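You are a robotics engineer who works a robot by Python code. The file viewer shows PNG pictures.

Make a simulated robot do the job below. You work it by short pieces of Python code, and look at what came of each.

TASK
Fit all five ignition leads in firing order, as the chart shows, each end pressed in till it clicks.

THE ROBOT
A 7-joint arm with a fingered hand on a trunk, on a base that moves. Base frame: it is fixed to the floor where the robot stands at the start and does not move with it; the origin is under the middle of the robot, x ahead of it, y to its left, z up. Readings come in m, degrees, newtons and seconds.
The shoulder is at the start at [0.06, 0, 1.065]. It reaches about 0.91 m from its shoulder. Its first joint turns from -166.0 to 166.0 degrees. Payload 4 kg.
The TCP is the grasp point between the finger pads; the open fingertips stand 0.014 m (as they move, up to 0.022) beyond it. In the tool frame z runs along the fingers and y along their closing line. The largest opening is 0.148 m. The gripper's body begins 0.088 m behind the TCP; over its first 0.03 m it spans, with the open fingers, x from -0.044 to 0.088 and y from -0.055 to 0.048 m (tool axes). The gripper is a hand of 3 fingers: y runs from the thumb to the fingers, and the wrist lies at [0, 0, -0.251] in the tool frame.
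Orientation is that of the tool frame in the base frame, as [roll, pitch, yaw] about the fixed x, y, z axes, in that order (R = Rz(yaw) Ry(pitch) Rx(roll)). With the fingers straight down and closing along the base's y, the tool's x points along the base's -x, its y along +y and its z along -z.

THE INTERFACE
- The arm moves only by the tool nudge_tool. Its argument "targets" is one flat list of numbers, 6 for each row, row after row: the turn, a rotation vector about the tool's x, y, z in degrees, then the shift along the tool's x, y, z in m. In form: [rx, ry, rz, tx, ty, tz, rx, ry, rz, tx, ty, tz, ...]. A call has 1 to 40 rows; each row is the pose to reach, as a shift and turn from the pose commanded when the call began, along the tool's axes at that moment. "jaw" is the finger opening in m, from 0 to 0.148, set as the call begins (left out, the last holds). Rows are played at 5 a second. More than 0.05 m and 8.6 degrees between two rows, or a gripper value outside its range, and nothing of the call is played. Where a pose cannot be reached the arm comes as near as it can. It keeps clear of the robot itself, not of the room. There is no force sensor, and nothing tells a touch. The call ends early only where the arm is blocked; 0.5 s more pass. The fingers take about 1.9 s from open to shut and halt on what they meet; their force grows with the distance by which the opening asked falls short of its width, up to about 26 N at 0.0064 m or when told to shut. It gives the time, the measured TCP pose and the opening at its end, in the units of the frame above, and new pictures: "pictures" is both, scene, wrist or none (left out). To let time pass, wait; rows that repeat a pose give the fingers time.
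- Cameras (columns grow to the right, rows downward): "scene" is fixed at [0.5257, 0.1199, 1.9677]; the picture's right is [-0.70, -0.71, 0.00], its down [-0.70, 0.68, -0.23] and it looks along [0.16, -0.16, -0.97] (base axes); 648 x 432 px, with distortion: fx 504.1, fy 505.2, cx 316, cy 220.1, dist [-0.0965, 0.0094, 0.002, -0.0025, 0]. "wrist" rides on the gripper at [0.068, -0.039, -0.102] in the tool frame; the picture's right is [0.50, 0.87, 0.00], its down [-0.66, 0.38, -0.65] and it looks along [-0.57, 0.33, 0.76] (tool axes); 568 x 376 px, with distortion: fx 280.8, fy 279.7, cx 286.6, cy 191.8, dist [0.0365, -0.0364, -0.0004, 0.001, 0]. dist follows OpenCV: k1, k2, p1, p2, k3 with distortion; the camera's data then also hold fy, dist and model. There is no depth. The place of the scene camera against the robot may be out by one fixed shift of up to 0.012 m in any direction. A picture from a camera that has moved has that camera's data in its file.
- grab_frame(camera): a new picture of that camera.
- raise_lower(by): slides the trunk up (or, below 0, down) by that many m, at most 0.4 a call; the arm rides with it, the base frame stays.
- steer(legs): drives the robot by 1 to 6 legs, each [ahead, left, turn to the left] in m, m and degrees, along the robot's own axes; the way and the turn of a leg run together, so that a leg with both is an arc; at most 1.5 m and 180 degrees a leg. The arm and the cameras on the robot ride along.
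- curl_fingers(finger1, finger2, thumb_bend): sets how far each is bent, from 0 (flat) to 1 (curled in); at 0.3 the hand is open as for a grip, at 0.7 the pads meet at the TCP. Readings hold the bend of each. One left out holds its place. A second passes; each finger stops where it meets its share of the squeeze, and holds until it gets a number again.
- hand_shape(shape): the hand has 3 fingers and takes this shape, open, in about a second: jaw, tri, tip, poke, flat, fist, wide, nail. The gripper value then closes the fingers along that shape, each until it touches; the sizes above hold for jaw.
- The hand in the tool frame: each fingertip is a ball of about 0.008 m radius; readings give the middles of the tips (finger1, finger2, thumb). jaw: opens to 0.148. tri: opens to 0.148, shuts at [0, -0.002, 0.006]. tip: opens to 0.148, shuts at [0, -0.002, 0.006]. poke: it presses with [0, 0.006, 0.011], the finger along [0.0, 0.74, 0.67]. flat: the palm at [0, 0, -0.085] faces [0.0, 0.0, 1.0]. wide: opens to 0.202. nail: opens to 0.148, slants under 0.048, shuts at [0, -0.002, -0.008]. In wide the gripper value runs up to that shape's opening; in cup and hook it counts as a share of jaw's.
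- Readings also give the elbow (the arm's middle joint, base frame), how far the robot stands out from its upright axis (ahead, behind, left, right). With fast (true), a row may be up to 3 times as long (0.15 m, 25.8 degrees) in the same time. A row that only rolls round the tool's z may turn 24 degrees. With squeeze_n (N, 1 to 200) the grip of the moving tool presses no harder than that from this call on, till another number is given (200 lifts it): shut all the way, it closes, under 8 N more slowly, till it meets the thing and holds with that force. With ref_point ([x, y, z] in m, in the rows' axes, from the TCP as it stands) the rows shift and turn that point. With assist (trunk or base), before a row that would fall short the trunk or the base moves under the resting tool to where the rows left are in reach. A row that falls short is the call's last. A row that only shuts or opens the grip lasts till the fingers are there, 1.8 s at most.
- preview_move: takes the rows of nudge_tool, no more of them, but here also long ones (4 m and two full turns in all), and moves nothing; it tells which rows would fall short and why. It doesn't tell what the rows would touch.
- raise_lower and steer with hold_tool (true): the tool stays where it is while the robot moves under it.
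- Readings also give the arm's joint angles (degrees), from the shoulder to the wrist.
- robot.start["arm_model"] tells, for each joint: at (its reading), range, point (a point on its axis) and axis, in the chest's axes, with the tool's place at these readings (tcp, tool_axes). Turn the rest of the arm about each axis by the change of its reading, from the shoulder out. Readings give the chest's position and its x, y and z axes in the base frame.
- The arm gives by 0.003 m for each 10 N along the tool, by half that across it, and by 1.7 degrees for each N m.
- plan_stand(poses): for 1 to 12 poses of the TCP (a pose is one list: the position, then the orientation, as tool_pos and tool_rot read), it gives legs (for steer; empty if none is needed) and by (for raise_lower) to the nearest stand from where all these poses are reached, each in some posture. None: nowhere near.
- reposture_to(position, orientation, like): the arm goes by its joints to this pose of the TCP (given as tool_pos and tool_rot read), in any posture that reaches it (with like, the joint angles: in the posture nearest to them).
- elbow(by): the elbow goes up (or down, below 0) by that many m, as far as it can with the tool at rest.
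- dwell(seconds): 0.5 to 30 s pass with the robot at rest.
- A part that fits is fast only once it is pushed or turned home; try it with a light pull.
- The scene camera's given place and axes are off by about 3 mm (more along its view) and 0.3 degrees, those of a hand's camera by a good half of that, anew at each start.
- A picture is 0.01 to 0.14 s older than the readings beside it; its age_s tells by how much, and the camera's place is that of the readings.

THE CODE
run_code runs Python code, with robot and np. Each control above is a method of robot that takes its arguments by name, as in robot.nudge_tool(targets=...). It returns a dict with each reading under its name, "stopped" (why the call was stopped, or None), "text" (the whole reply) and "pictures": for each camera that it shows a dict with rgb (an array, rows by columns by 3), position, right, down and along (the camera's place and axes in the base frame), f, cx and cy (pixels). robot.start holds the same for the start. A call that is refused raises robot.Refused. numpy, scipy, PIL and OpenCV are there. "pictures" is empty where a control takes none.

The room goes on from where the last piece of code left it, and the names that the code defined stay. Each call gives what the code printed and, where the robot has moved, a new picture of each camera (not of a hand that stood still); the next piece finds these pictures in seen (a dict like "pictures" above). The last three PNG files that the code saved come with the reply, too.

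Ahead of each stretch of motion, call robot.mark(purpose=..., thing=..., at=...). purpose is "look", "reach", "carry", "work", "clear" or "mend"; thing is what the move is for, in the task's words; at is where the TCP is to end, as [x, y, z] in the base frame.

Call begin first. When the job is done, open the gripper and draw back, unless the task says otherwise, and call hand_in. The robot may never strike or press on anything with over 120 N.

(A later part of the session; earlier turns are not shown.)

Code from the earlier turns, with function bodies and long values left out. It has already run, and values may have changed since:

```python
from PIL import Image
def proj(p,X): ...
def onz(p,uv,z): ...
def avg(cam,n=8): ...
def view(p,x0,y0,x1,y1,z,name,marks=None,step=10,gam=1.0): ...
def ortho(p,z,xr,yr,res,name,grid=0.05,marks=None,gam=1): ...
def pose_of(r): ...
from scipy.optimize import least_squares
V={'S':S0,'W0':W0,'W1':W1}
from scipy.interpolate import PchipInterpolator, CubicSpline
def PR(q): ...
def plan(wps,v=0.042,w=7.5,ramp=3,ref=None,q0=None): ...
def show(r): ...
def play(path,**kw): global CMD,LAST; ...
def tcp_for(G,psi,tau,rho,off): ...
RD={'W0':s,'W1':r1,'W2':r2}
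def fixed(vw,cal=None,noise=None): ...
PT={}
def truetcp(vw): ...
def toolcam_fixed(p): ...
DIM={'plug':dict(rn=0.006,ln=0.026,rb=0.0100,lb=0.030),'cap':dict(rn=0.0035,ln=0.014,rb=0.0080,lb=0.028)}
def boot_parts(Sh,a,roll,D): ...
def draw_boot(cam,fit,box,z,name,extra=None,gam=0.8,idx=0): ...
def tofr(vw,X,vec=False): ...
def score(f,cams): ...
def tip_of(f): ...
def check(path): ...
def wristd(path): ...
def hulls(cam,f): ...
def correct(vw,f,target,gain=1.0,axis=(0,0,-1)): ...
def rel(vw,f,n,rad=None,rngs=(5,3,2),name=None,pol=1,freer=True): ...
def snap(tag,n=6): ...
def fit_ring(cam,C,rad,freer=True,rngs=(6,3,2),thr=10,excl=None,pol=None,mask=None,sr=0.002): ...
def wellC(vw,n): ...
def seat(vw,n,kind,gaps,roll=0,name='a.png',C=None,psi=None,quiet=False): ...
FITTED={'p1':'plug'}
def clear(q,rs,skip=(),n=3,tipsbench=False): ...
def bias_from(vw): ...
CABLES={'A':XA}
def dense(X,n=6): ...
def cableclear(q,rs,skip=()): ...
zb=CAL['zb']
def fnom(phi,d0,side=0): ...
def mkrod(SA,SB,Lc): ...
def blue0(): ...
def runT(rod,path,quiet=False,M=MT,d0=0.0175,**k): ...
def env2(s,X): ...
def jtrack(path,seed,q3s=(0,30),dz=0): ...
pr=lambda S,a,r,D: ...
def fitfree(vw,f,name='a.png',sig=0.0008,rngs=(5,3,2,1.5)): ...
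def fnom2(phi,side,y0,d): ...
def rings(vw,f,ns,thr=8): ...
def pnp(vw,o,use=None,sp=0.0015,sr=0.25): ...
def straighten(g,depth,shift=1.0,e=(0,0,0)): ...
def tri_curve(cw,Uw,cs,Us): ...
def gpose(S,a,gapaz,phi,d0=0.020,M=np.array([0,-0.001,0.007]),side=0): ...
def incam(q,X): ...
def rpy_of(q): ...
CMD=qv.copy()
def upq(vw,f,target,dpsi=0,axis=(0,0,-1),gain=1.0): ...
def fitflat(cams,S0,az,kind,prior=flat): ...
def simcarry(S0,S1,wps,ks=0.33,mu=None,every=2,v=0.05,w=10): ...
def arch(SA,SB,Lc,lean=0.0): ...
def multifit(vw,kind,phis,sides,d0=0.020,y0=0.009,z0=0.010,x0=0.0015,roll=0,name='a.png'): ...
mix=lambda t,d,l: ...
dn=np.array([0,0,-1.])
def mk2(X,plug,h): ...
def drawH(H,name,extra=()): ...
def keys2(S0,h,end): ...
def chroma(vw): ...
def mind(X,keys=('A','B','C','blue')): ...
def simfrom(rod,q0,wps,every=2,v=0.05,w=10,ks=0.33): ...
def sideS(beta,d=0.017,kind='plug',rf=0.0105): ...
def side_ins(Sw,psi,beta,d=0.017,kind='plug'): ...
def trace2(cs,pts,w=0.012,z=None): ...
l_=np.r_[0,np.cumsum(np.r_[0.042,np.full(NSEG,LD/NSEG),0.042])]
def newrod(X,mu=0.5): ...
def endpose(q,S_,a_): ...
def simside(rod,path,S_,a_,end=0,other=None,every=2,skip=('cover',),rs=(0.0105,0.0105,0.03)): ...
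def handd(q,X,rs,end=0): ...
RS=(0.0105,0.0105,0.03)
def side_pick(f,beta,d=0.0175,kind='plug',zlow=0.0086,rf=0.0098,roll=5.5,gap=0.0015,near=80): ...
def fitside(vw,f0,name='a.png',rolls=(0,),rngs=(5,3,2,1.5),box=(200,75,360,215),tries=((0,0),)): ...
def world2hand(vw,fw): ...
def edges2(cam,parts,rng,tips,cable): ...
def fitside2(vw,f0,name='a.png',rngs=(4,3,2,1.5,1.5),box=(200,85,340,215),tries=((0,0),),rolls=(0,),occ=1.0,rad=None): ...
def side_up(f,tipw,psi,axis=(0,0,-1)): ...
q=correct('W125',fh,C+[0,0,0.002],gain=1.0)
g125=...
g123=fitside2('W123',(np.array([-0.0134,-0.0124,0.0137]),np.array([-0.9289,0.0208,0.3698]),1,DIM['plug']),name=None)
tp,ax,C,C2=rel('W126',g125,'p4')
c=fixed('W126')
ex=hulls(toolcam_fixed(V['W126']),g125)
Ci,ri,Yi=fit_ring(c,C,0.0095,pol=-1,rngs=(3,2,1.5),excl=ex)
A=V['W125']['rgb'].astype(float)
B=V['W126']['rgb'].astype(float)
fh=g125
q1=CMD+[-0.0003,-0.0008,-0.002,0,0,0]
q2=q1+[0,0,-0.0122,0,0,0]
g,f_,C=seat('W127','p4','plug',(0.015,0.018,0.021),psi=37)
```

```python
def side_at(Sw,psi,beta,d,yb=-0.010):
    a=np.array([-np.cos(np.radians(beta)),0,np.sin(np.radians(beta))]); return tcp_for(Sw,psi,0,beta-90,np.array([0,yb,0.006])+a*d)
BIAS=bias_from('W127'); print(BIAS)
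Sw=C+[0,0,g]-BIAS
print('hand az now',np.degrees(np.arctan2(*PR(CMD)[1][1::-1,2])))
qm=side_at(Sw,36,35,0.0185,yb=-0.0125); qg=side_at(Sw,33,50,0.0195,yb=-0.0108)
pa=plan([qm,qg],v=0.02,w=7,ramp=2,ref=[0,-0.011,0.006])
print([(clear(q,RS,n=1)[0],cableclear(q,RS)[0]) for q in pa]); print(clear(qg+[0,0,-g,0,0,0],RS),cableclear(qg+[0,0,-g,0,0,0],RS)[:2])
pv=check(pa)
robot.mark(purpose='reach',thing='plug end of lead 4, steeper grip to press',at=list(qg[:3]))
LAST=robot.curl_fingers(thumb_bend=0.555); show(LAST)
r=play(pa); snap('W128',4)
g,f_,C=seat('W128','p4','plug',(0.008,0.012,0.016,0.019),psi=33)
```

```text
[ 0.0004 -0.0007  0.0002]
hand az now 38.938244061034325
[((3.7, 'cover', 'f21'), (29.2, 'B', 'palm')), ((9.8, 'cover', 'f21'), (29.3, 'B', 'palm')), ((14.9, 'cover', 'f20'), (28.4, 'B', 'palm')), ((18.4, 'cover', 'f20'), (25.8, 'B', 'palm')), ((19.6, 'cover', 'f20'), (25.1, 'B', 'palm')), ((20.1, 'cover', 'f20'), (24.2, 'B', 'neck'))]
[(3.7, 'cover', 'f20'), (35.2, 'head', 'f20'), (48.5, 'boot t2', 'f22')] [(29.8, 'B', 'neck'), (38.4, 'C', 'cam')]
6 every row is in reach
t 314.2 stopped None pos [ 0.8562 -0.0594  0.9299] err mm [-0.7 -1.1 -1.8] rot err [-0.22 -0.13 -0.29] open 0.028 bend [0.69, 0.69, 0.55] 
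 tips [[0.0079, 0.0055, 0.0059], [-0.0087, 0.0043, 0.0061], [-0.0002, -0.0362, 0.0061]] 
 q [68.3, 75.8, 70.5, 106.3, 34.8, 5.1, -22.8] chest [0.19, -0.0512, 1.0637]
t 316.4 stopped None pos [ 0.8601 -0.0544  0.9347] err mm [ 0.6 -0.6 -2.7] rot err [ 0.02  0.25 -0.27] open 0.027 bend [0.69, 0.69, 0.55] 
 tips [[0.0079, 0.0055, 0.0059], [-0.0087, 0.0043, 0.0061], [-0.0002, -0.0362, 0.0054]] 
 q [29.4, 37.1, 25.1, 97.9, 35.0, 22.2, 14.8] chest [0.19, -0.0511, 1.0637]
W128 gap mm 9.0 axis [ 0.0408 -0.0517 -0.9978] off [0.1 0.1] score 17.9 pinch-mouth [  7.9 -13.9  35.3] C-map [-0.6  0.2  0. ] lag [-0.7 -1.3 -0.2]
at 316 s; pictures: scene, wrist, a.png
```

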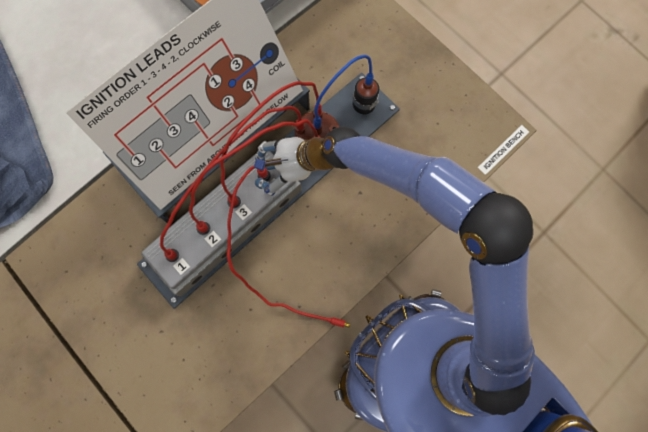

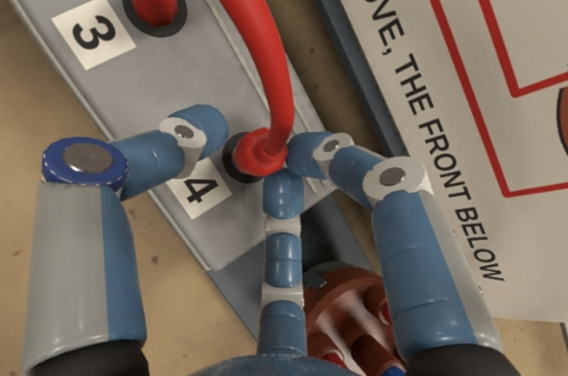

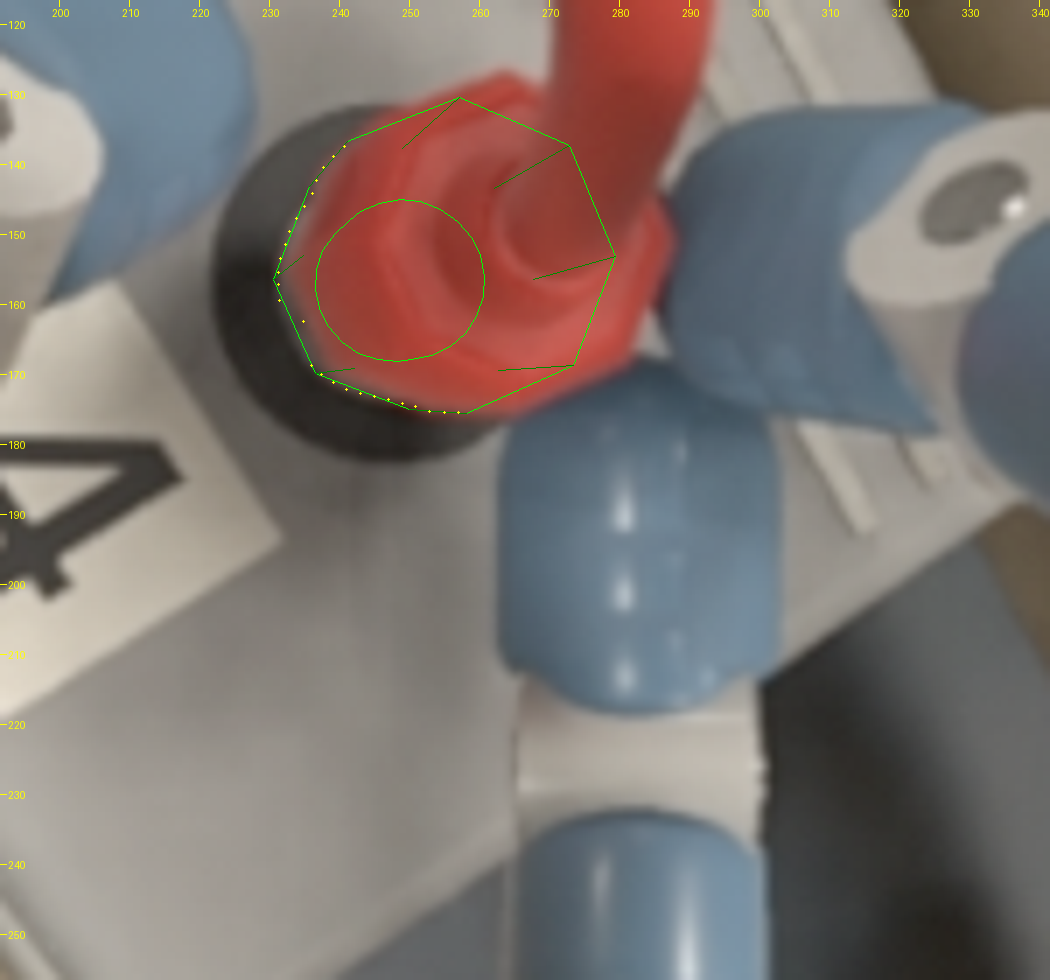

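```python
def seat2(vw,n,kind,gaps,rolls=(-15,0,15),name='a.png',C=None,occ=0.0,tilts=((0,0),),z=7):
    c=fixed(vw)
    if C is None: C=wellC(vw,n)
    best=None; D0=DIM[kind]; R=pose_of(RD[vw])[1]; P=truetcp(vw); tips=P+np.array(RD[vw]['fingertips'])@R.T; res_=[]
    def un(x):
        aa=np.array([x[1]*30,x[2]*30,-1.]);aa/=np.linalg.norm(aa); D=dict(D0); D['ln']=max(x[0],0.0012)+0.0007
        return C+[x[4],x[5],0]-aa*x[0],aa,x[3]*1000,D
    for g in gaps:
      for ro in rolls:
       for tl in tilts:
        x=np.array([g,tl[0]/30,tl[1]/30,ro/1000,0,0.]); x00=x.copy()
        try:
            for rng in (4,3,2,1.5):
                E=edges2(c,boot_parts(*un(x)),rng,tips,occ)
                def res(x):
                    uv=[proj(c,p) for p in boot_parts(*un(x))]
                    e=np.array([np.sqrt(w)*(uv[k][i]*(1-t)+uv[k][j]*t-y)@nn for k,i,j,t,nn,y,w in E])/0.5
                    return np.r_[e/(1+e**2)**.25,(x[0]-g)/0.004,x[1:3]/0.002,(x[3]-x00[3])/0.015,x[4:]/0.0005]
                x=least_squares(res,x,x_scale=0.001).x
        except Exception as ex: continue
        f=(*un(x),[E]); sc=score(f,[c]); res_.append((round(sc),round(x[0]*1000,1)))
        if best is None or sc>best[0]: best=(sc,x,f)
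    sc,x,f=best; d=f[0]-tips; al=d@f[1]; pp=np.linalg.norm(d-np.outer(al,f[1]),axis=1)
    print(vw,'gap mm',round(x[0]*1000,1),'axis',f[1],'roll %.0f'%f[2],'off',np.round(x[4:]*1000,1),'score',round(sc,1),'tips behind shoulder',np.round(al*1000,1),'radial',np.round(pp*1000,1),'lag',np.round((P-CMD[:3])*1000,1),sorted(res_)[::-1][:5])
    u=proj(c,C).astype(int)
    if name: draw_boot(c,f,(u[0]-55,max(u[1]-55,0),u[0]+85,u[1]+65),z,name,gam=0.7)
    return x[0],f,C
g,f_,C=seat2('W128','p4','plug',(0.013,0.016,0.019))
```

```text
W128 gap mm 21.2 axis [ 0.0036 -0.0316 -0.9995] roll 11 off [-1.1  0.6] score 47.6 tips behind shoulder [19.1  8.1 15.5] radial [19.6 18.7 23. ] lag [-0.7 -1.3 -0.2] [(48, np.float64(21.2)), (47, np.float64(21.2)), (47, np.float64(21.2)), (47, np.float64(21.1)), (47, np.float64(21.1))]
at 316 s; pictures: a.png
```

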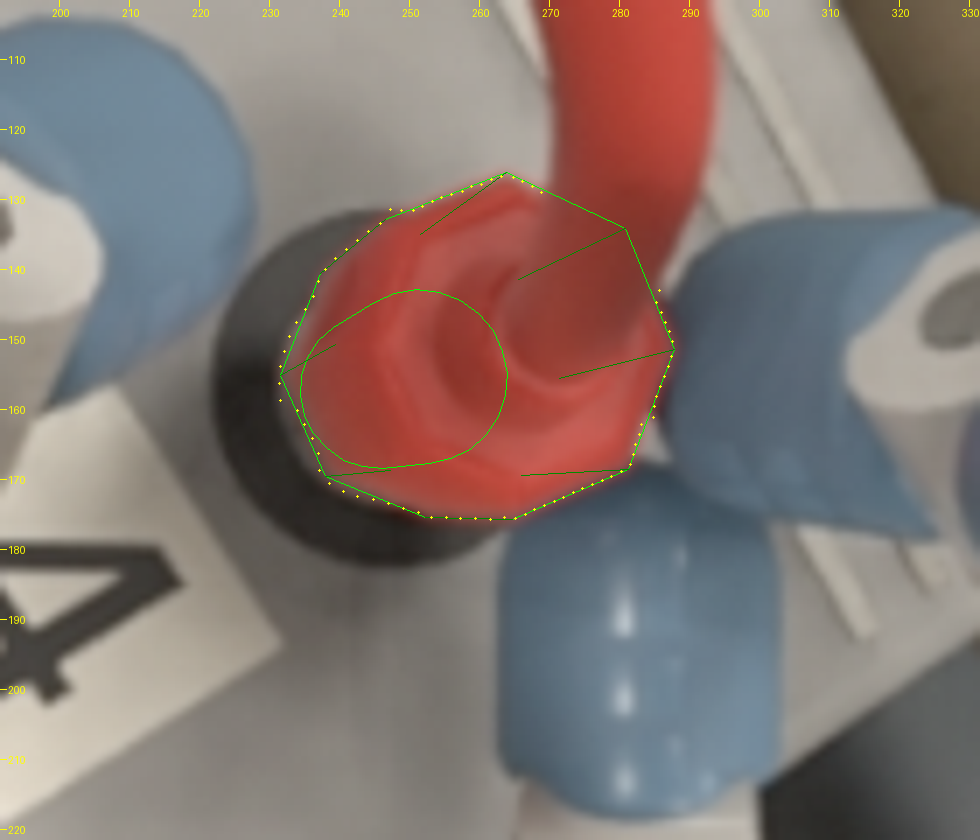

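```python
P,R=PR(CMD); q=CMD.copy(); q[:3]+=np.array([0,0,0.0032])-R[:,1]*0.0008
r=play([q]); LAST=robot.curl_fingers(thumb_bend=0.70); show(LAST); snap('W129',4)
g,f_,C=seat2('W129','p4','plug',(0.017,0.021),rolls=(0,11,22),occ=0.9)
```

```text
t 317.0 stopped None pos [ 0.8591 -0.0549  0.939 ] err mm [ 0.  -1.7 -1.6] rot err [ 0.02  0.25 -0.27] open 0.0272 bend [0.69, 0.69, 0.55] 
 tips [[0.0079, 0.0055, 0.0059], [-0.0087, 0.0043, 0.0061], [-0.0002, -0.0362, 0.0054]] 
 q [29.2, 36.7, 25.0, 98.0, 35.0, 22.5, 15.1] chest [0.1901, -0.0512, 1.0637]
t 318.4 stopped None pos [ 0.8588 -0.0526  0.9401] err mm [-0.3  0.6 -0.5] rot err [ 0.18 -0.    0.13] open 0.0163 bend [0.69, 0.69, 0.68] 
 tips [[0.009, 0.0058, 0.0057], [-0.0087, 0.0043, 0.0061], [-0.0004, -0.024, 0.0118]] 
 q [29.5, 36.6, 25.3, 98.2, 35.1, 22.4, 14.8] chest [0.1896, -0.051, 1.0637]
W129 gap mm 19.4 axis [-0.0012 -0.0466 -0.9989] roll 14 off [-0.4  0.1] score 22.7 tips behind shoulder [24.7 12.7 15.1] radial [16.9 16.4 14.2] lag [-1.1 -0.2 -0.4] [(23, np.float64(19.4)), (22, np.float64(19.3)), (21, np.float64(19.9)), (20, np.float64(19.8)), (18, np.float64(20.1))]
at 319 s; pictures: scene, wrist, a.png
```

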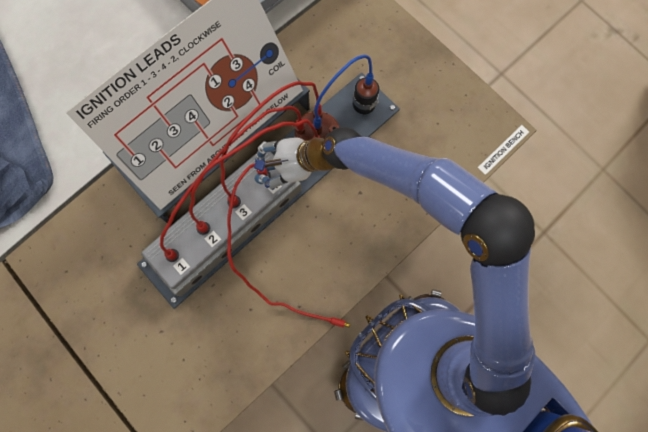

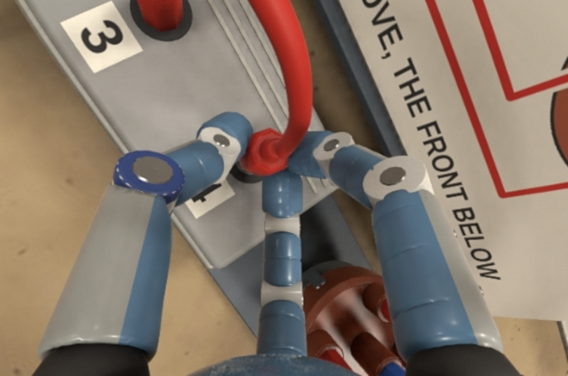

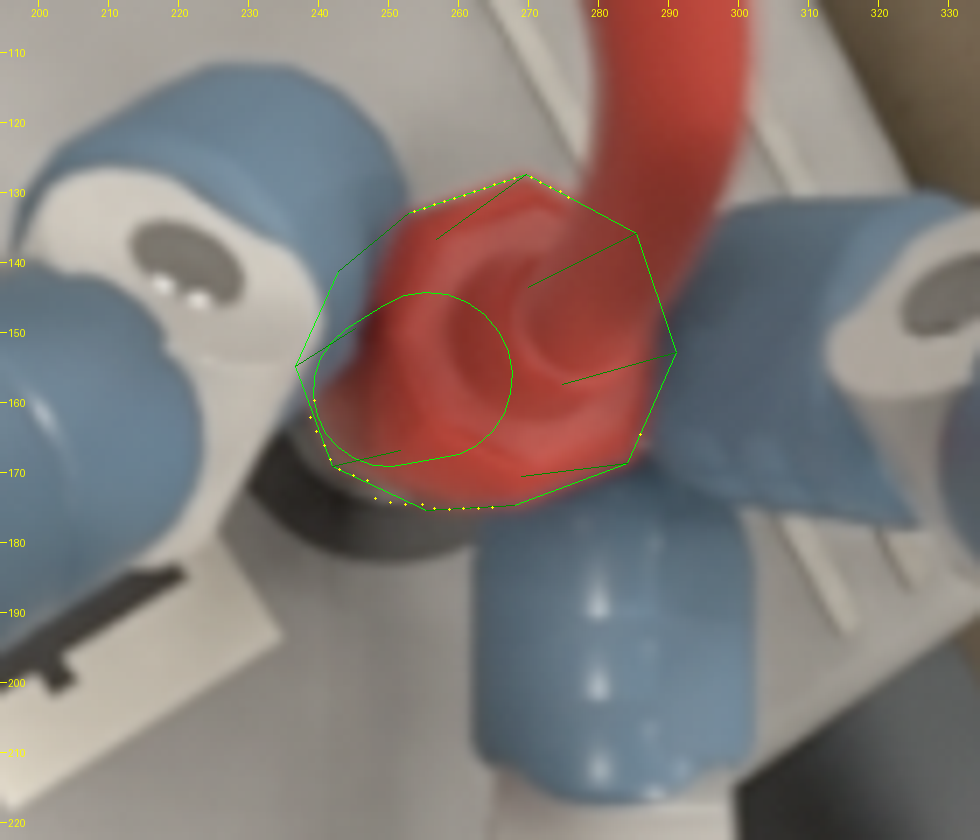

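```python
Zp=CMD.copy()
robot.mark(purpose='work',thing='press plug end of lead 4 home',at=list(Zp[:3]+[0,0,-0.029]))
pa=[Zp+[0,-0.001*min(1,d/0.012),-d,0,0,0] for d in(0.002,0.0055,0.0095,0.0135,0.017,0.020,0.0225,0.025,0.027,0.0285)]
r=play(pa); snap('W130',4)
g,f_,C=seat2('W130','p4','plug',(0.001,0.004,0.008),rolls=(5,14,22),occ=0.9,C=C)
P=truetcp('W130'); R=pose_of(LAST)[1]; print('tips over mouth',np.round((P+np.array(LAST['fingertips'])@R.T-PT['p4'])*1000,1))
```

```text
t 321.2 stopped None pos [ 0.8559 -0.0522  0.9176] err mm [-3.2  2.   5.5] rot err [ 0.42 -0.09  0.16] open 0.0172 bend [0.67, 0.68, 0.68] 
 tips [[0.0085, 0.0099, 0.0072], [-0.0088, 0.0071, 0.006], [0.0009, -0.0222, 0.0107]] 
 q [31.4, 39.7, 27.7, 99.1, 36.0, 19.2, 11.5] chest [0.1879, -0.0517, 1.0643]
W130 gap mm -0.3 axis [-0.0134 -0.0235 -0.9996] roll 12 off [-0.7  0.5] score 29.1 tips behind shoulder [20.   9.4 12.9] radial [17.9 17.1 14.9] lag [-3.6  1.6  4.7] [(29, np.float64(-0.3)), (29, np.float64(-0.8)), (28, np.float64(-0.4)), (28, np.float64(-0.8)), (27, np.float64(0.3))]
tips over mouth [[ 13.2 -11.2  19.8]
 [ -0.1 -16.5   9.5]
 [ -7.4  13.8  12.4]]
at 321 s; pictures: scene, wrist, a.png
```

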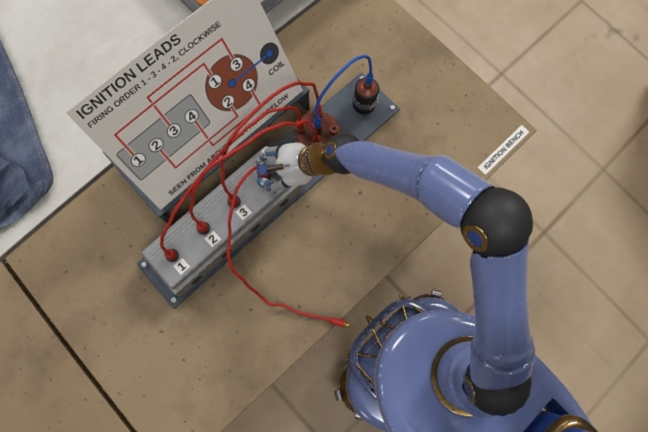

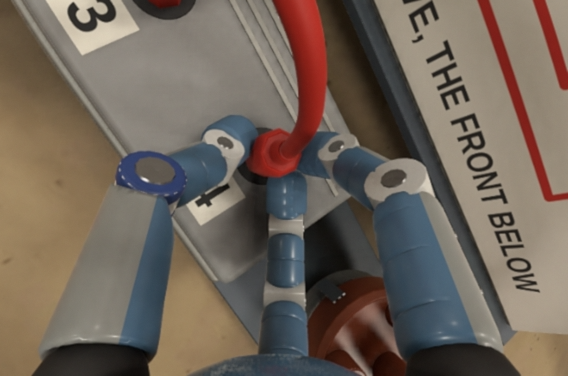

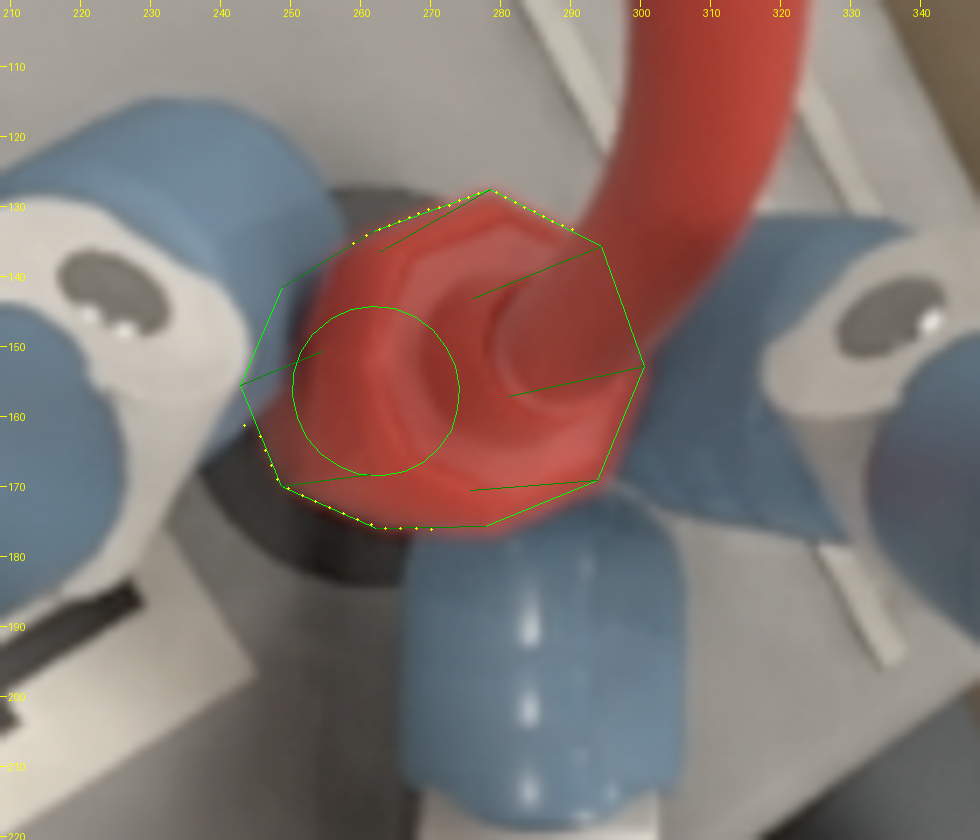

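```python
Zq=CMD.copy()
robot.mark(purpose='work',thing='light pull on plug end of lead 4',at=list(Zq[:3]+[0,0,0.011]))
r=play([Zq+[0,0,d,0,0,0] for d in(0.004,0.008,0.011)]); snap('W131',4)
g,f_,C_=seat2('W131','p4','plug',(0.001,0.004,0.008),rolls=(5,14,22),occ=0.9,C=C)
P=truetcp('W131'); R=pose_of(LAST)[1]; print('tips over mouth',np.round((P+np.array(LAST['fingertips'])@R.T-PT['p4'])*1000,1))
```

```text
t 322.3 stopped None pos [ 0.8566 -0.0543  0.9184] err mm [-2.5 -0.1 -4.7] rot err [-0.08  0.55  0.09] open 0.0167 bend [0.68, 0.69, 0.68] 
 tips [[0.009, 0.0064, 0.0055], [-0.0089, 0.0046, 0.0054], [0.0003, -0.0231, 0.0121]] 
 q [30.2, 39.0, 26.3, 98.7, 35.4, 20.3, 12.8] chest [0.1887, -0.0502, 1.0636]
W131 gap mm -0.8 axis [-0.0189 -0.0284 -0.9994] roll 12 off [-1.2 -0.8] score 26.3 tips behind shoulder [24.  12.3 13.8] radial [15.5 17.1 14.4] lag [-3.8 -1.2 -4.2] [(26, np.float64(0.4)), (26, np.float64(0.1)), (26, np.float64(-0.8)), (26, np.float64(-1.0)), (25, np.float64(-0.1))]
tips over mouth [[ 10.4 -11.5  23.3]
 [ -2.2 -17.5  12. ]
 [ -7.8  11.9  12.8]]
at 322 s; pictures: scene, wrist, a.png
```

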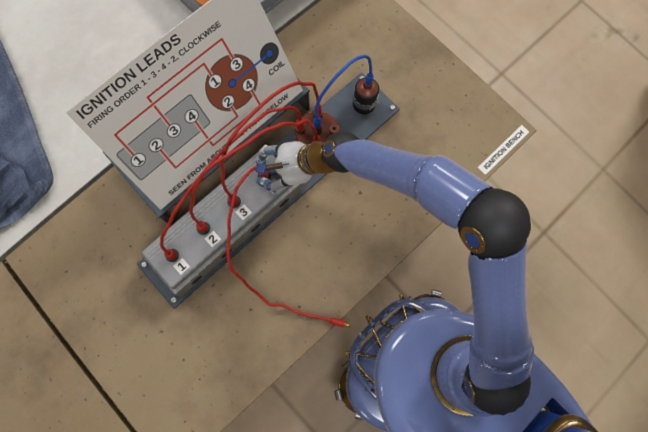

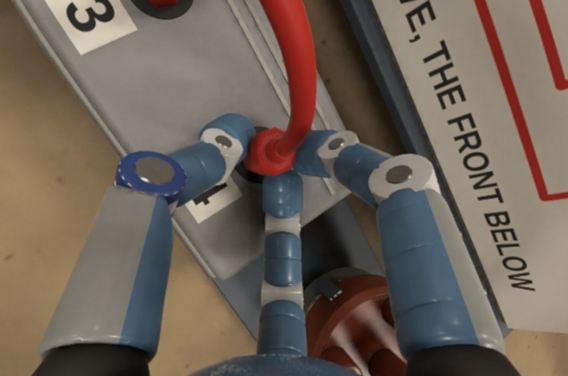

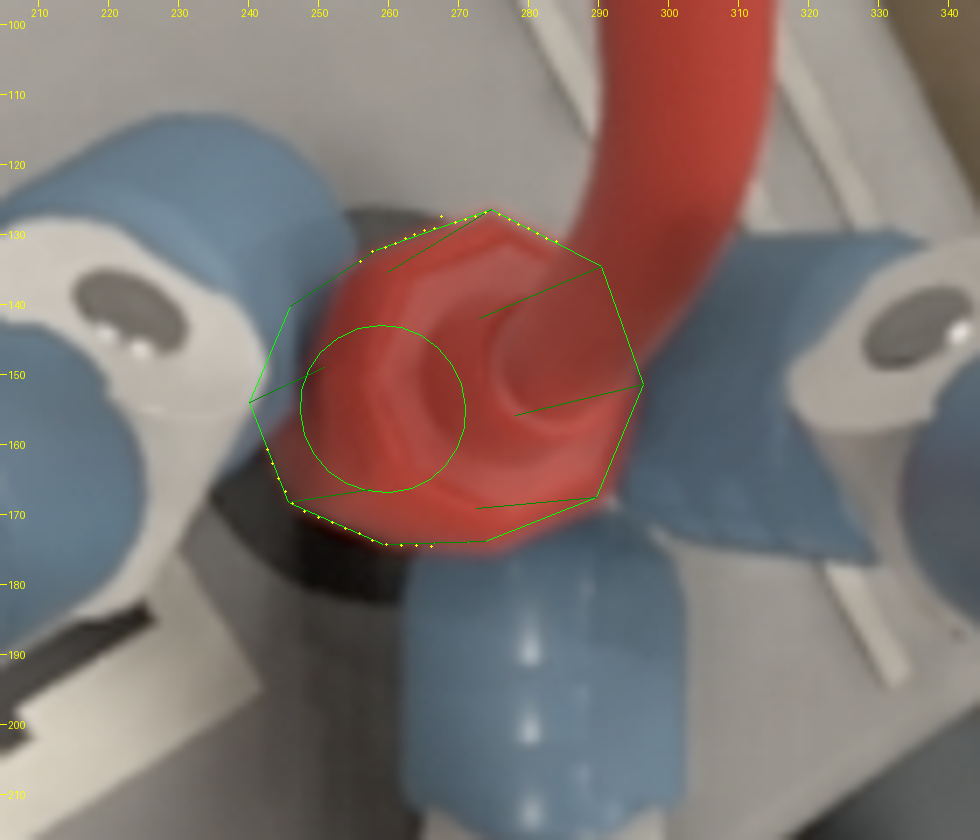

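```python
FITTED['p4']='plug'
V['SD2']=avg('scene',8); cs=fixed('SD2')
fT=fitflat([cs],np.array([0.497,0.057]),-153,'cap')
ortho(cs,zb,(0.42,0.62),(-0.06,0.18),0.00025,'a.png',grid=0.02,gam=0.8,marks=[onz(cs,proj(cs,fT[0]),zb)])
ortho(cs,zb+0.004,(0.42,0.95),(-0.45,0.35),0.0008,'b.png',gam=0.8)
```

```text
cap score 15 [0.5023 0.0526 0.8085] az -149.9 slope 0.5 roll 5
at 322 s; pictures: a.png, b.png
```

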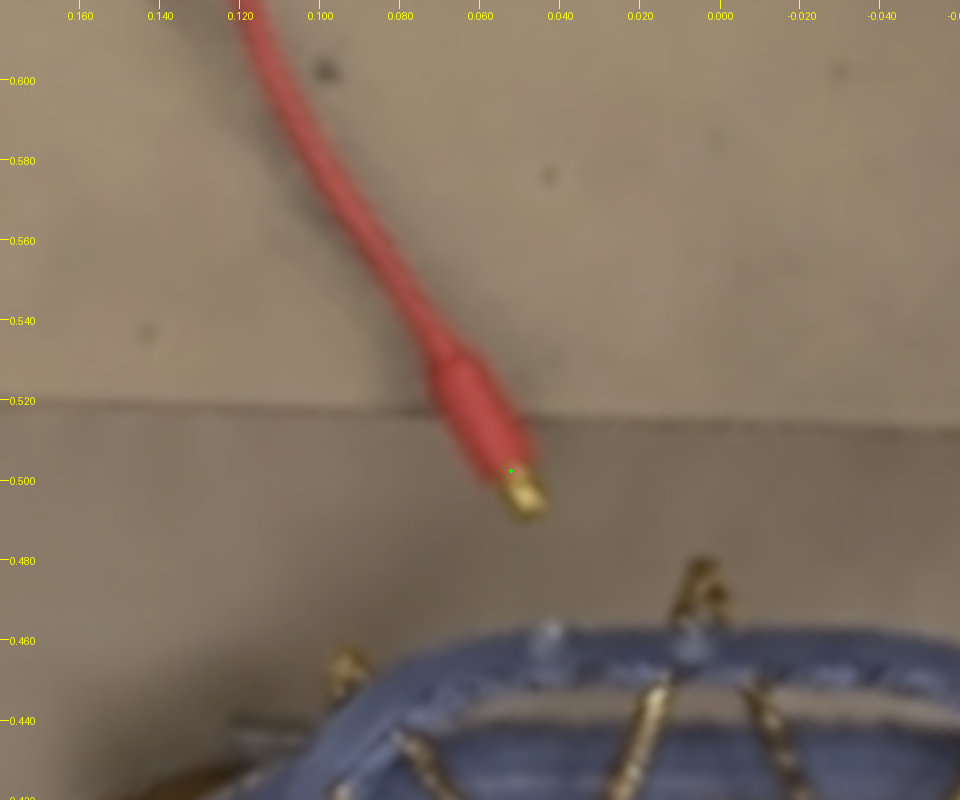

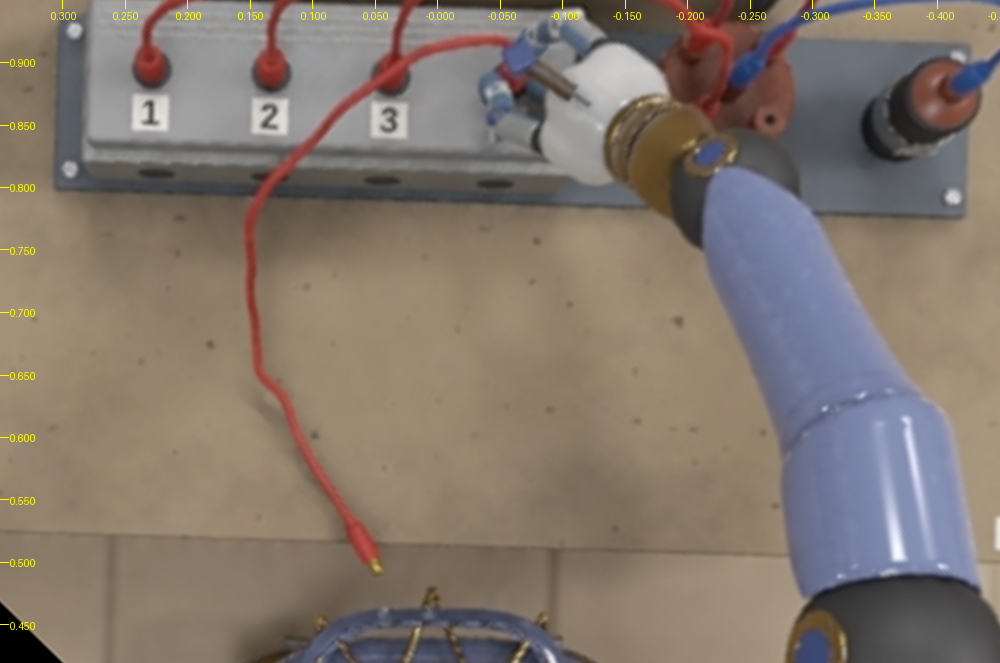

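```python
ctrl=np.array([PT['p4'],PT['p4']+[0,0,0.042],[0.853,-0.035,0.985],[0.84,0.01,1.02],[0.815,0.07,0.99],[0.785,0.125,0.92],[0.755,0.15,0.86],[0.70,0.148,0.815],[0.65,0.14,0.806],[0.60,0.112,0.805],fT[0]-fT[1]*0.042,fT[0]])
uc=np.r_[0,np.cumsum(np.linalg.norm(np.diff(ctrl,axis=0),axis=1))]; print(uc[-1])
X0=PchipInterpolator(uc,ctrl)(l_/l_[-1]*uc[-1]); rod4=newrod(X0,mu=0.3)
BT=25; St,at,Gt=sideS(BT,0.0165,'cap')
qt=side_pick(fT,BT,d=0.0165,kind='cap',zlow=0.0092,roll=7,near=30); print(qt,wristd([qt]))
pe=endpose(qt,St,at); pe=(fT[0],fT[1],pe[2]-fT[1]*(pe[2]@fT[1]))
rod4.solve((PT['p4'],dn,None),pe,tw=False,skip=('cover',))
best=None
for a in np.radians(np.arange(0,360,2)):
    rod4.th=0; u=np.array([np.cos(a),np.sin(a),0]); th=rod4.twist(rod4.T,u,pe[2])
    if best is None or abs(th)<best[0]: best=(abs(th),u)
rod4.th=0; oth=(PT['p4'],dn,best[1])
view(V['SD2'],170,110,370,340,5,'a.png',marks=proj(cs,dense(rod4.X)[::2]))
jtrack([qt,qt],[30,39,26,98,35,20,12],q3s=(40,20,0,-20,-40))
for psi in(20,35,50,65,80):
    for be in(15,25,40):
        q=side_ins(PT['t4']+[0,0,0.0],psi,be,d=0.0165,kind='cap'); print(psi,be,clear(q,(0.01,0.01,0.026),skip=('t4',),n=2),cableclear(q,(0.01,0.01,0.026))[:2],wristd([q]))
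```

```text
0.6788672234269746
[ 0.5246  0.0521  0.8188 26.8944 -7.7153 24.801 ] [0.396]
q3 40 max q4 119.0 err 0.0 
 q1 [6.] 
 q5 [-37.] 
 q6 [60.] 
 q7 [122.]
q3 20 max q4 119.0 err 0.0 
 q1 [-10.] 
 q5 [-23.] 
 q6 [54.] 
 q7 [109.]
q3 0 max q4 119.0 err 0.0 
 q1 [-27.] 
 q5 [-10.] 
 q6 [51.] 
 q7 [96.]
q3 -20 max q4 119.0 err 0.0 
 q1 [-44.] 
 q5 [4.] 
 q6 [50.] 
 q7 [83.]
q3 -40 max q4 119.0 err 0.0 
 q1 [-60.] 
 q5 [21.] 
 q6 [53.] 
 q7 [68.]
20 15 [(13.2, 'dist', 'f20'), (16.3, 'tc', 'th0')] [(33.0, 'B', 'th0'), (37.9, 'C', 'f10')] [0.447]
20 25 [(16.2, 'dist', 'f20'), (16.3, 'tc', 'th0')] [(31.6, 'B', 'th0'), (36.5, 'C', 'f10')] [0.45]
20 40 [(16.2, 'tc', 'th0'), (18.0, 'boot tc', 'th0')] [(28.6, 'B', 'th0'), (33.4, 'C', 'f10')] [0.471]
35 15 [(12.1, 'dist', 'f20'), (20.4, 'tc', 'th0')] [(34.0, 'C', 'f10'), (36.9, 'B', 'th0')] [0.507]
35 25 [(15.4, 'dist', 'f20'), (20.4, 'tc', 'th0')] [(32.5, 'C', 'f10'), (36.7, 'B', 'th0')] [0.507]
35 40 [(18.9, 'dist', 'f20'), (20.3, 'tc', 'th0')] [(28.1, 'C', 'f10'), (33.5, 'blue', 'f10')] [0.518]
50 15 [(10.6, 'dist', 'f20'), (20.7, 'boot tc', 'f10')] [(30.5, 'C', 'f10'), (34.5, 'blue', 'f10')] [0.571]
50 25 [(14.6, 'dist', 'f20'), (19.1, 'boot tc', 'f10')] [(28.1, 'C', 'f10'), (33.0, 'blue', 'f10')] [0.567]
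50 40 [(17.0, 'boot tc', 'f10'), (17.7, 'tc', 'f10')] [(22.6, 'C', 'f10'), (28.6, 'blue', 'f10')] [0.568]
65 15 [(8.6, 'dist', 'f20'), (16.5, 'boot tc', 'f10')] [(26.1, 'C', 'f10'), (27.4, 'blue', 'palm')] [0.635]
65 25 [(13.3, 'dist', 'f20'), (14.9, 'boot tc', 'f10')] [(23.2, 'C', 'f10'), (25.3, 'blue', 'palm')] [0.627]
65 40 [(12.6, 'boot tc', 'f10'), (13.9, 'tc', 'f10')] [(17.5, 'C', 'f11'), (19.9, 'blue', 'palm')] [0.62]
80 15 [(-8.6, 'boot co', 'palm'), (-4.1, 'co', 'palm')] [(-3.6, 'blue', 'palm'), (20.6, 'C', 'f10')] [0.693]
80 25 [(-8.1, 'boot co', 'palm'), (10.7, 'boot tc', 'f10')] [(-2.7, 'blue', 'palm'), (18.0, 'C', 'f10')] [0.683]
80 40 [(8.6, 'boot tc', 'f10'), (9.8, 'boot co', 'palm')] [(-6.1, 'blue', 'neck'), (10.8, 'C', 'f11')] [0.668]
at 322 s; pictures: a.png
```

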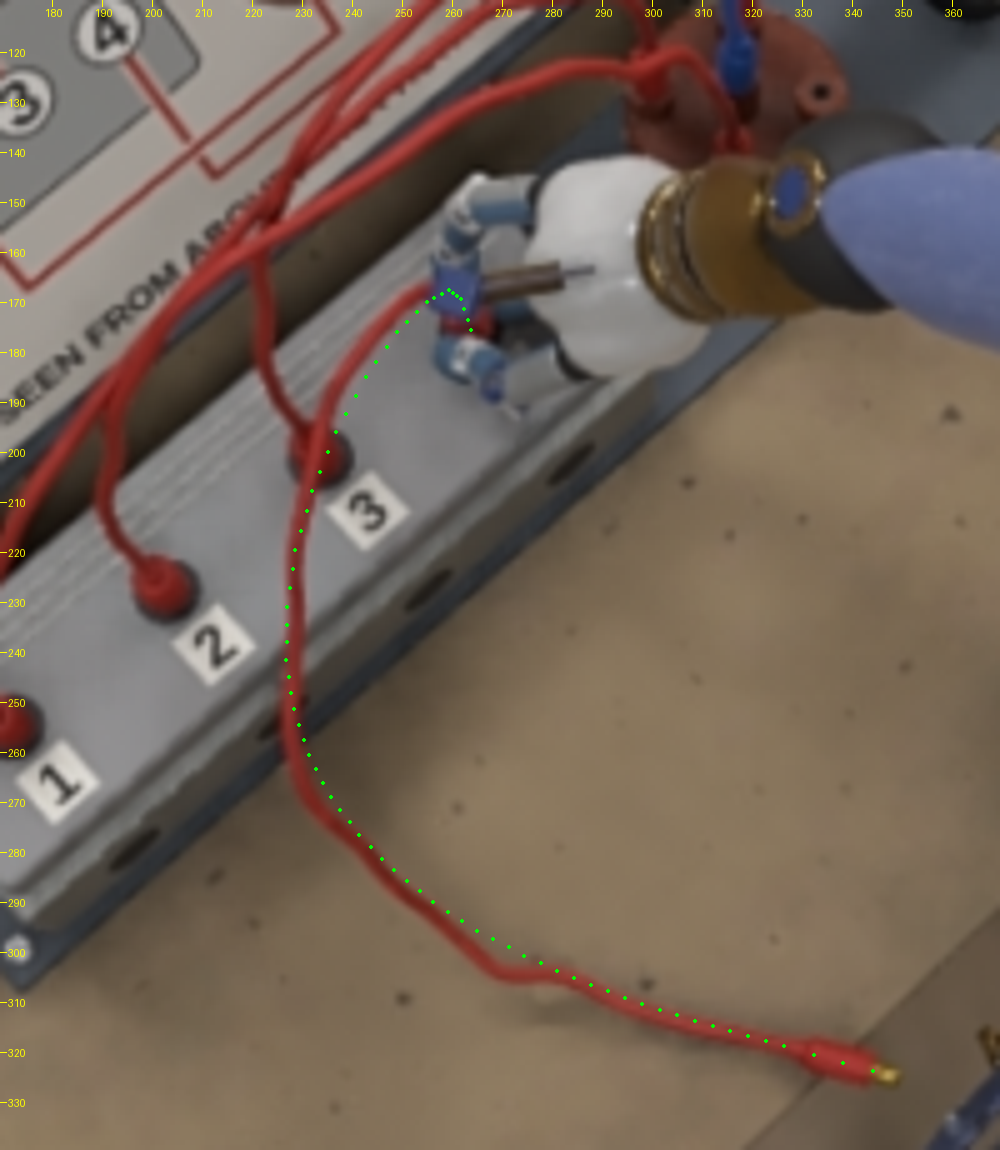

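```python
RC=(0.01,0.01,0.026)
def carryT(psiE,mids,be=BT):
    qe=side_ins(PT['t4']+[0,0,0.0124+0.008],psiE,be,d=0.0165,kind='cap')
    wps=[qt+[0.004,-0.002,0.025,0,4,-4]]+[tcp_for(m[:3],*m[3:],Gt) for m in mids]+[qe]
    return plan(wps,q0=qt,v=0.035,w=8,ramp=1)
paT=carryT(60,[(0.56,-0.05,0.885,45,0,0),(0.64,-0.17,0.94,58,0,-32),(0.745,-0.235,0.965,62,0,-55)])
rodT,H=simside(rod4,paT,St,at,end=1,other=oth,skip=('cover','t4'),rs=RC)
drawH(H,'a.png')
```

```text
0 [0.531 0.047 0.851] [27. -3. 19.] k fwd 3 fing -2 caz 107 hand [(19, 'f11'), (29, 'f12')] twist -7 ('C', 13)
2 [ 0.551 -0.012  0.877] [38. -0.  8.] k fwd 5 fing -3 caz 104 hand [(19, 'f11'), (30, 'f12')] twist -7 ('C', 10)
4 [ 0.575 -0.073  0.898] [47.  0. -4.] k fwd 6 fing -5 caz 107 hand [(19, 'f11'), (31, 'f12')] twist 7 ('C', 12)
6 [ 0.607 -0.129  0.924] [ 53.   0. -18.] k fwd 6 fing -7 caz 112 hand [(20, 'f11'), (31, 'f12')] twist 39 ('C', 16)
8 [ 0.649 -0.18   0.946] [ 58.   0. -32.] k fwd 4 fing -7 caz 123 hand [(19, 'f11'), (31, 'f12')] twist 89 ('C', 21)
10 [ 0.7   -0.224  0.962] [ 61.   0. -45.] k fwd 1 fing -5 caz 140 hand [(19, 'f11'), (30, 'f12')] twist 141 ('B', 5)
12 [ 0.764 -0.244  0.968] [ 62.   0. -57.] k fwd -1 fing -1 caz -167 hand [(18, 'f11'), (28, 'f12')] twist 174 ('A', 0)
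14 [ 0.831 -0.241  0.951] [ 60.   0. -65.] k fwd -2 fing 1 caz -104 hand [(17, 'f11'), (27, 'f12')] twist 200 ('blue', 17)
at 322 s; pictures: a.png
```

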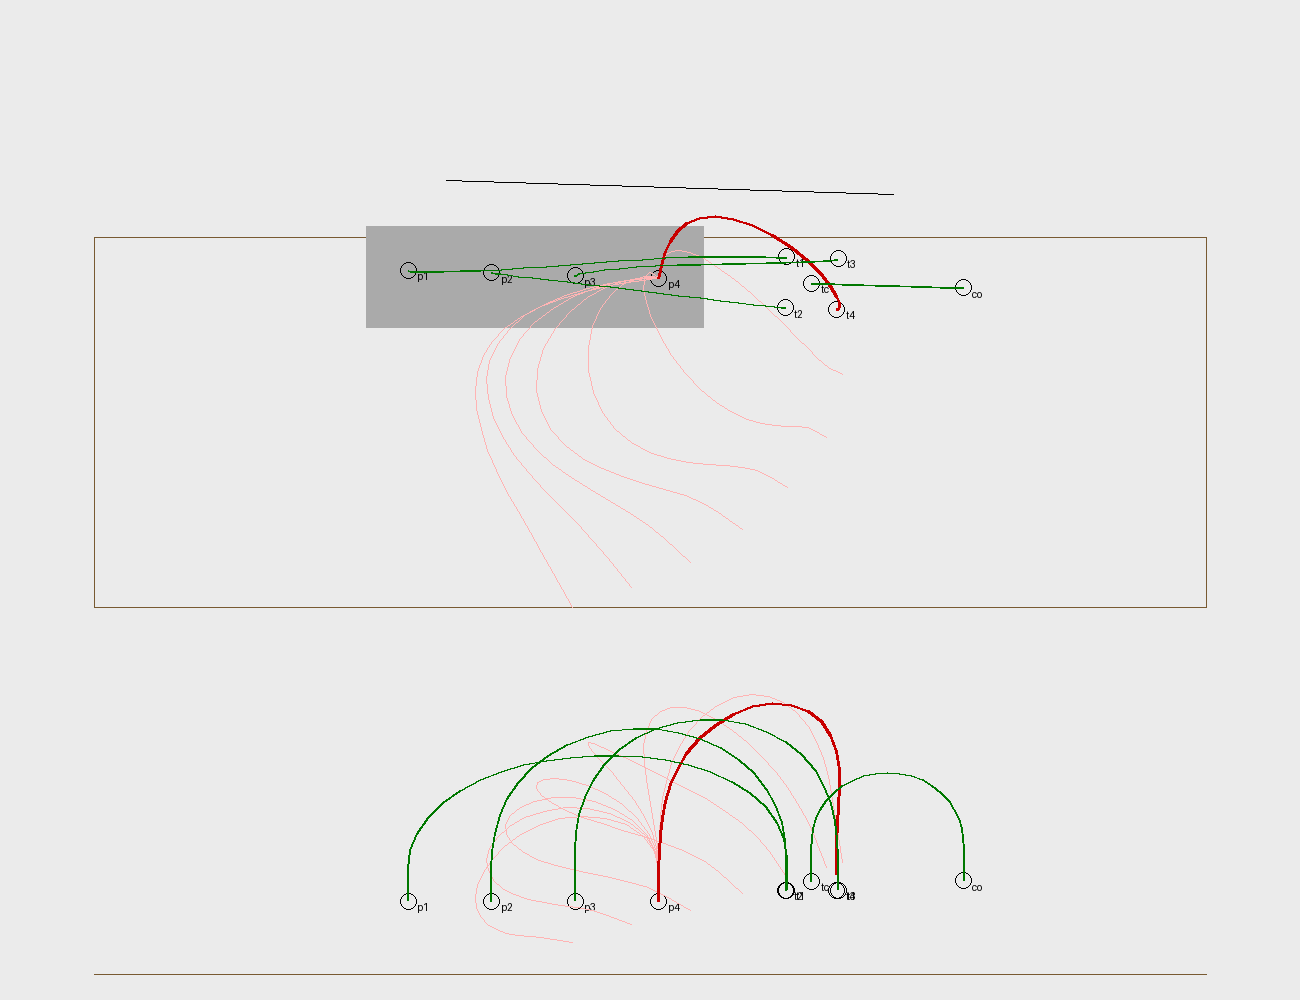

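```python
paT2=carryT(30,[(0.56,-0.05,0.885,35,0,0),(0.64,-0.17,0.94,36,0,-32),(0.745,-0.235,0.965,33,0,-55)])
rodT2,H2=simside(rod4,paT2,St,at,end=1,other=oth,skip=('cover','t4'),rs=RC,every=4)
CABLES['D']=rod4.X.copy()
P,R=PR(CMD); hd=np.array([np.cos(np.radians(33)),np.sin(np.radians(33)),0])
w0=CMD.copy(); w0[:3]+=R[:,1]*0.0045+[0,0,0.002]; w1=w0.copy(); w1[:3]+=-hd*0.035+[0,0,0.018]
hov=qt+[0.002,0,0.033,0,0,0]
pa=list(plan([w0],v=0.01,ramp=1))+list(plan([w1,np.array([0.72,-0.07,0.95,31,-1,-20]),np.array([0.59,0.015,0.91,28,-5,12]),hov],q0=w0,v=0.045,w=8,ramp=2))
RO=(0.01,0.01,0.039)
for q in pa: print(np.round(q,3),clear(q,RO,n=1),cableclear(q,RO)[:1])
```

```text
0 [0.531 0.047 0.851] [27. -3. 19.] k fwd 3 fing -2 caz 107 hand [(19, 'f11'), (29, 'f12')] twist -7 ('C', 13)
4 [ 0.573 -0.074  0.898] [35.  0. -4.] k fwd 6 fing -7 caz 103 hand [(20, 'f11'), (32, 'f12')] twist 4 ('C', 8)
8 [ 0.645 -0.181  0.945] [ 36.   0. -32.] k fwd 1 fing -8 caz 123 hand [(19, 'f11'), (31, 'f12')] twist 114 ('C', 16)
12 [ 0.758 -0.247  0.968] [ 33.   0. -57.] k fwd -1 fing 1 caz -96 hand [(17, 'f11'), (27, 'f12')] twist 199 ('A', 15)
14 [ 0.825 -0.243  0.951] [ 30.   0. -65.] k fwd -2 fing 2 caz -92 hand [(17, 'f11'), (26, 'f12')] twist 222 ('blue', 14)
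[  0.862  -0.058   0.925  33.      0.    -40.   ] [(1.2, 'boot p4', 'f10')] [(10.4, 'D', 'f10')]
[  0.847  -0.071   0.936  33.      0.    -40.   ] [(8.6, 'boot p4', 'f10')] [(13.2, 'D', 'f10')]
[  0.806  -0.076   0.946  32.778  -0.092 -37.804] [(29.3, 'cover', 'f20')] [(38.3, 'D', 'f10')]
[  0.765  -0.074   0.949  32.007  -0.438 -30.151] [(47.7, 'cover', 'f20')] [(68.5, 'D', 'f10')]
[  0.731  -0.071   0.95   31.224  -0.853 -22.293] [(69.3, 'cover', 'f10')] [(92.7, 'D', 'f11')]
[  0.695  -0.063   0.948  30.464  -1.457 -14.447] [(97.2, 'cover', 'f10')] [(113.3, 'D', 'f11')]
[ 0.664 -0.044  0.942 29.718 -2.302 -6.618] [(118.1, 'cover', 'f11')] [(125.6, 'D', 'cam')]
[ 0.634 -0.02   0.931 28.985 -3.331  1.201] [(112.9, 'bench', 'th0')] [(125.3, 'D', 'cam')]
[ 0.603  0.006  0.916 28.268 -4.511  9.014] [(97.7, 'bench', 'th0')] [(100.0, 'D', 'th0')]
[ 0.57   0.027  0.896 27.617 -5.792 16.336] [(77.0, 'bench', 'th0')] [(68.3, 'D', 'th0')]
[ 0.54   0.044  0.867 27.113 -7.071 22.185] [(47.6, 'bench', 'th0')] [(40.8, 'D', 'th0')]
[ 0.527  0.052  0.852 26.894 -7.715 24.801] [(31.7, 'bench', 'th0')] [(30.2, 'D', 'f10')]
at 322 s; pictures: none, as the robot has not moved
```

```python
pv=check(pa)
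robot.mark(purpose='clear',thing='plug end of lead 4',at=list(w1[:3]))
LAST=robot.curl_fingers(thumb_bend=0.53); show(LAST)
r=play(pa[:2]); snap('W132',3)
robot.mark(purpose='reach',thing='cap end of lead 4',at=list(qt[:3]))
r=play(pa[2:]); snap('W133',6); print(bias_from('W133'))
f=fitflat([fixed('W133')],fT[0],-150,'cap'); u=proj(fixed('W133'),f[0]).astype(int); draw_boot(fixed('W133'),f,(u[0]-70,u[1]-70,u[0]+70,u[1]+60),7,'a.png')
Image.fromarray(V['W132']['rgb']).resize((1136,752),Image.BICUBIC).save('b.png')
```

```text
12 every row is in reach
t 323.7 stopped None pos [ 0.8588 -0.0558  0.9213] err mm [-0.3 -1.6 -1.8] rot err [-0.18  0.   -0.23] open 0.0443 bend [0.67, 0.68, 0.51] 
 tips [[0.0125, 0.006, 0.0049], [-0.0089, 0.0046, 0.0054], [0.0009, -0.0522, 0.0097]] 
 q [30.4, 38.8, 26.5, 98.7, 35.6, 19.9, 12.6] chest [0.1886, -0.0503, 1.0638]
t 324.7 stopped None pos [ 0.8471 -0.0725  0.9337] err mm [-0.2 -1.7 -2.7] rot err [-0.13 -0.08 -0.23] open 0.0313 bend [0.69, 0.69, 0.53] 
 tips [[0.009, 0.005, 0.0058], [-0.0089, 0.0046, 0.0054], [0.0008, -0.0405, 0.0065]] 
 q [33.4, 36.5, 27.2, 100.2, 35.9, 21.9, 11.4] chest [0.1885, -0.0504, 1.0638]
t 327.3 stopped None pos [0.5253 0.0489 0.8506] err mm [-1.3 -3.2 -1.2] rot err [-0.31 -0.16  0.17] open 0.0308 bend [0.69, 0.69, 0.53] 
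 tips [[0.009, 0.005, 0.0058], [-0.0089, 0.0046, 0.0054], [0.0008, -0.0405, 0.0065]] 
 q [-22.9, 30.3, 4.8, 119.4, -12.3, 56.0, 98.1] chest [0.1885, -0.0502, 1.0638]
[-0.0019 -0.0022 -0.0005]
cap score 62 [0.5026 0.0532 0.809 ] az -150.1 slope 0.4 roll -2
at 327 s; pictures: scene, wrist, a.png, b.png
```

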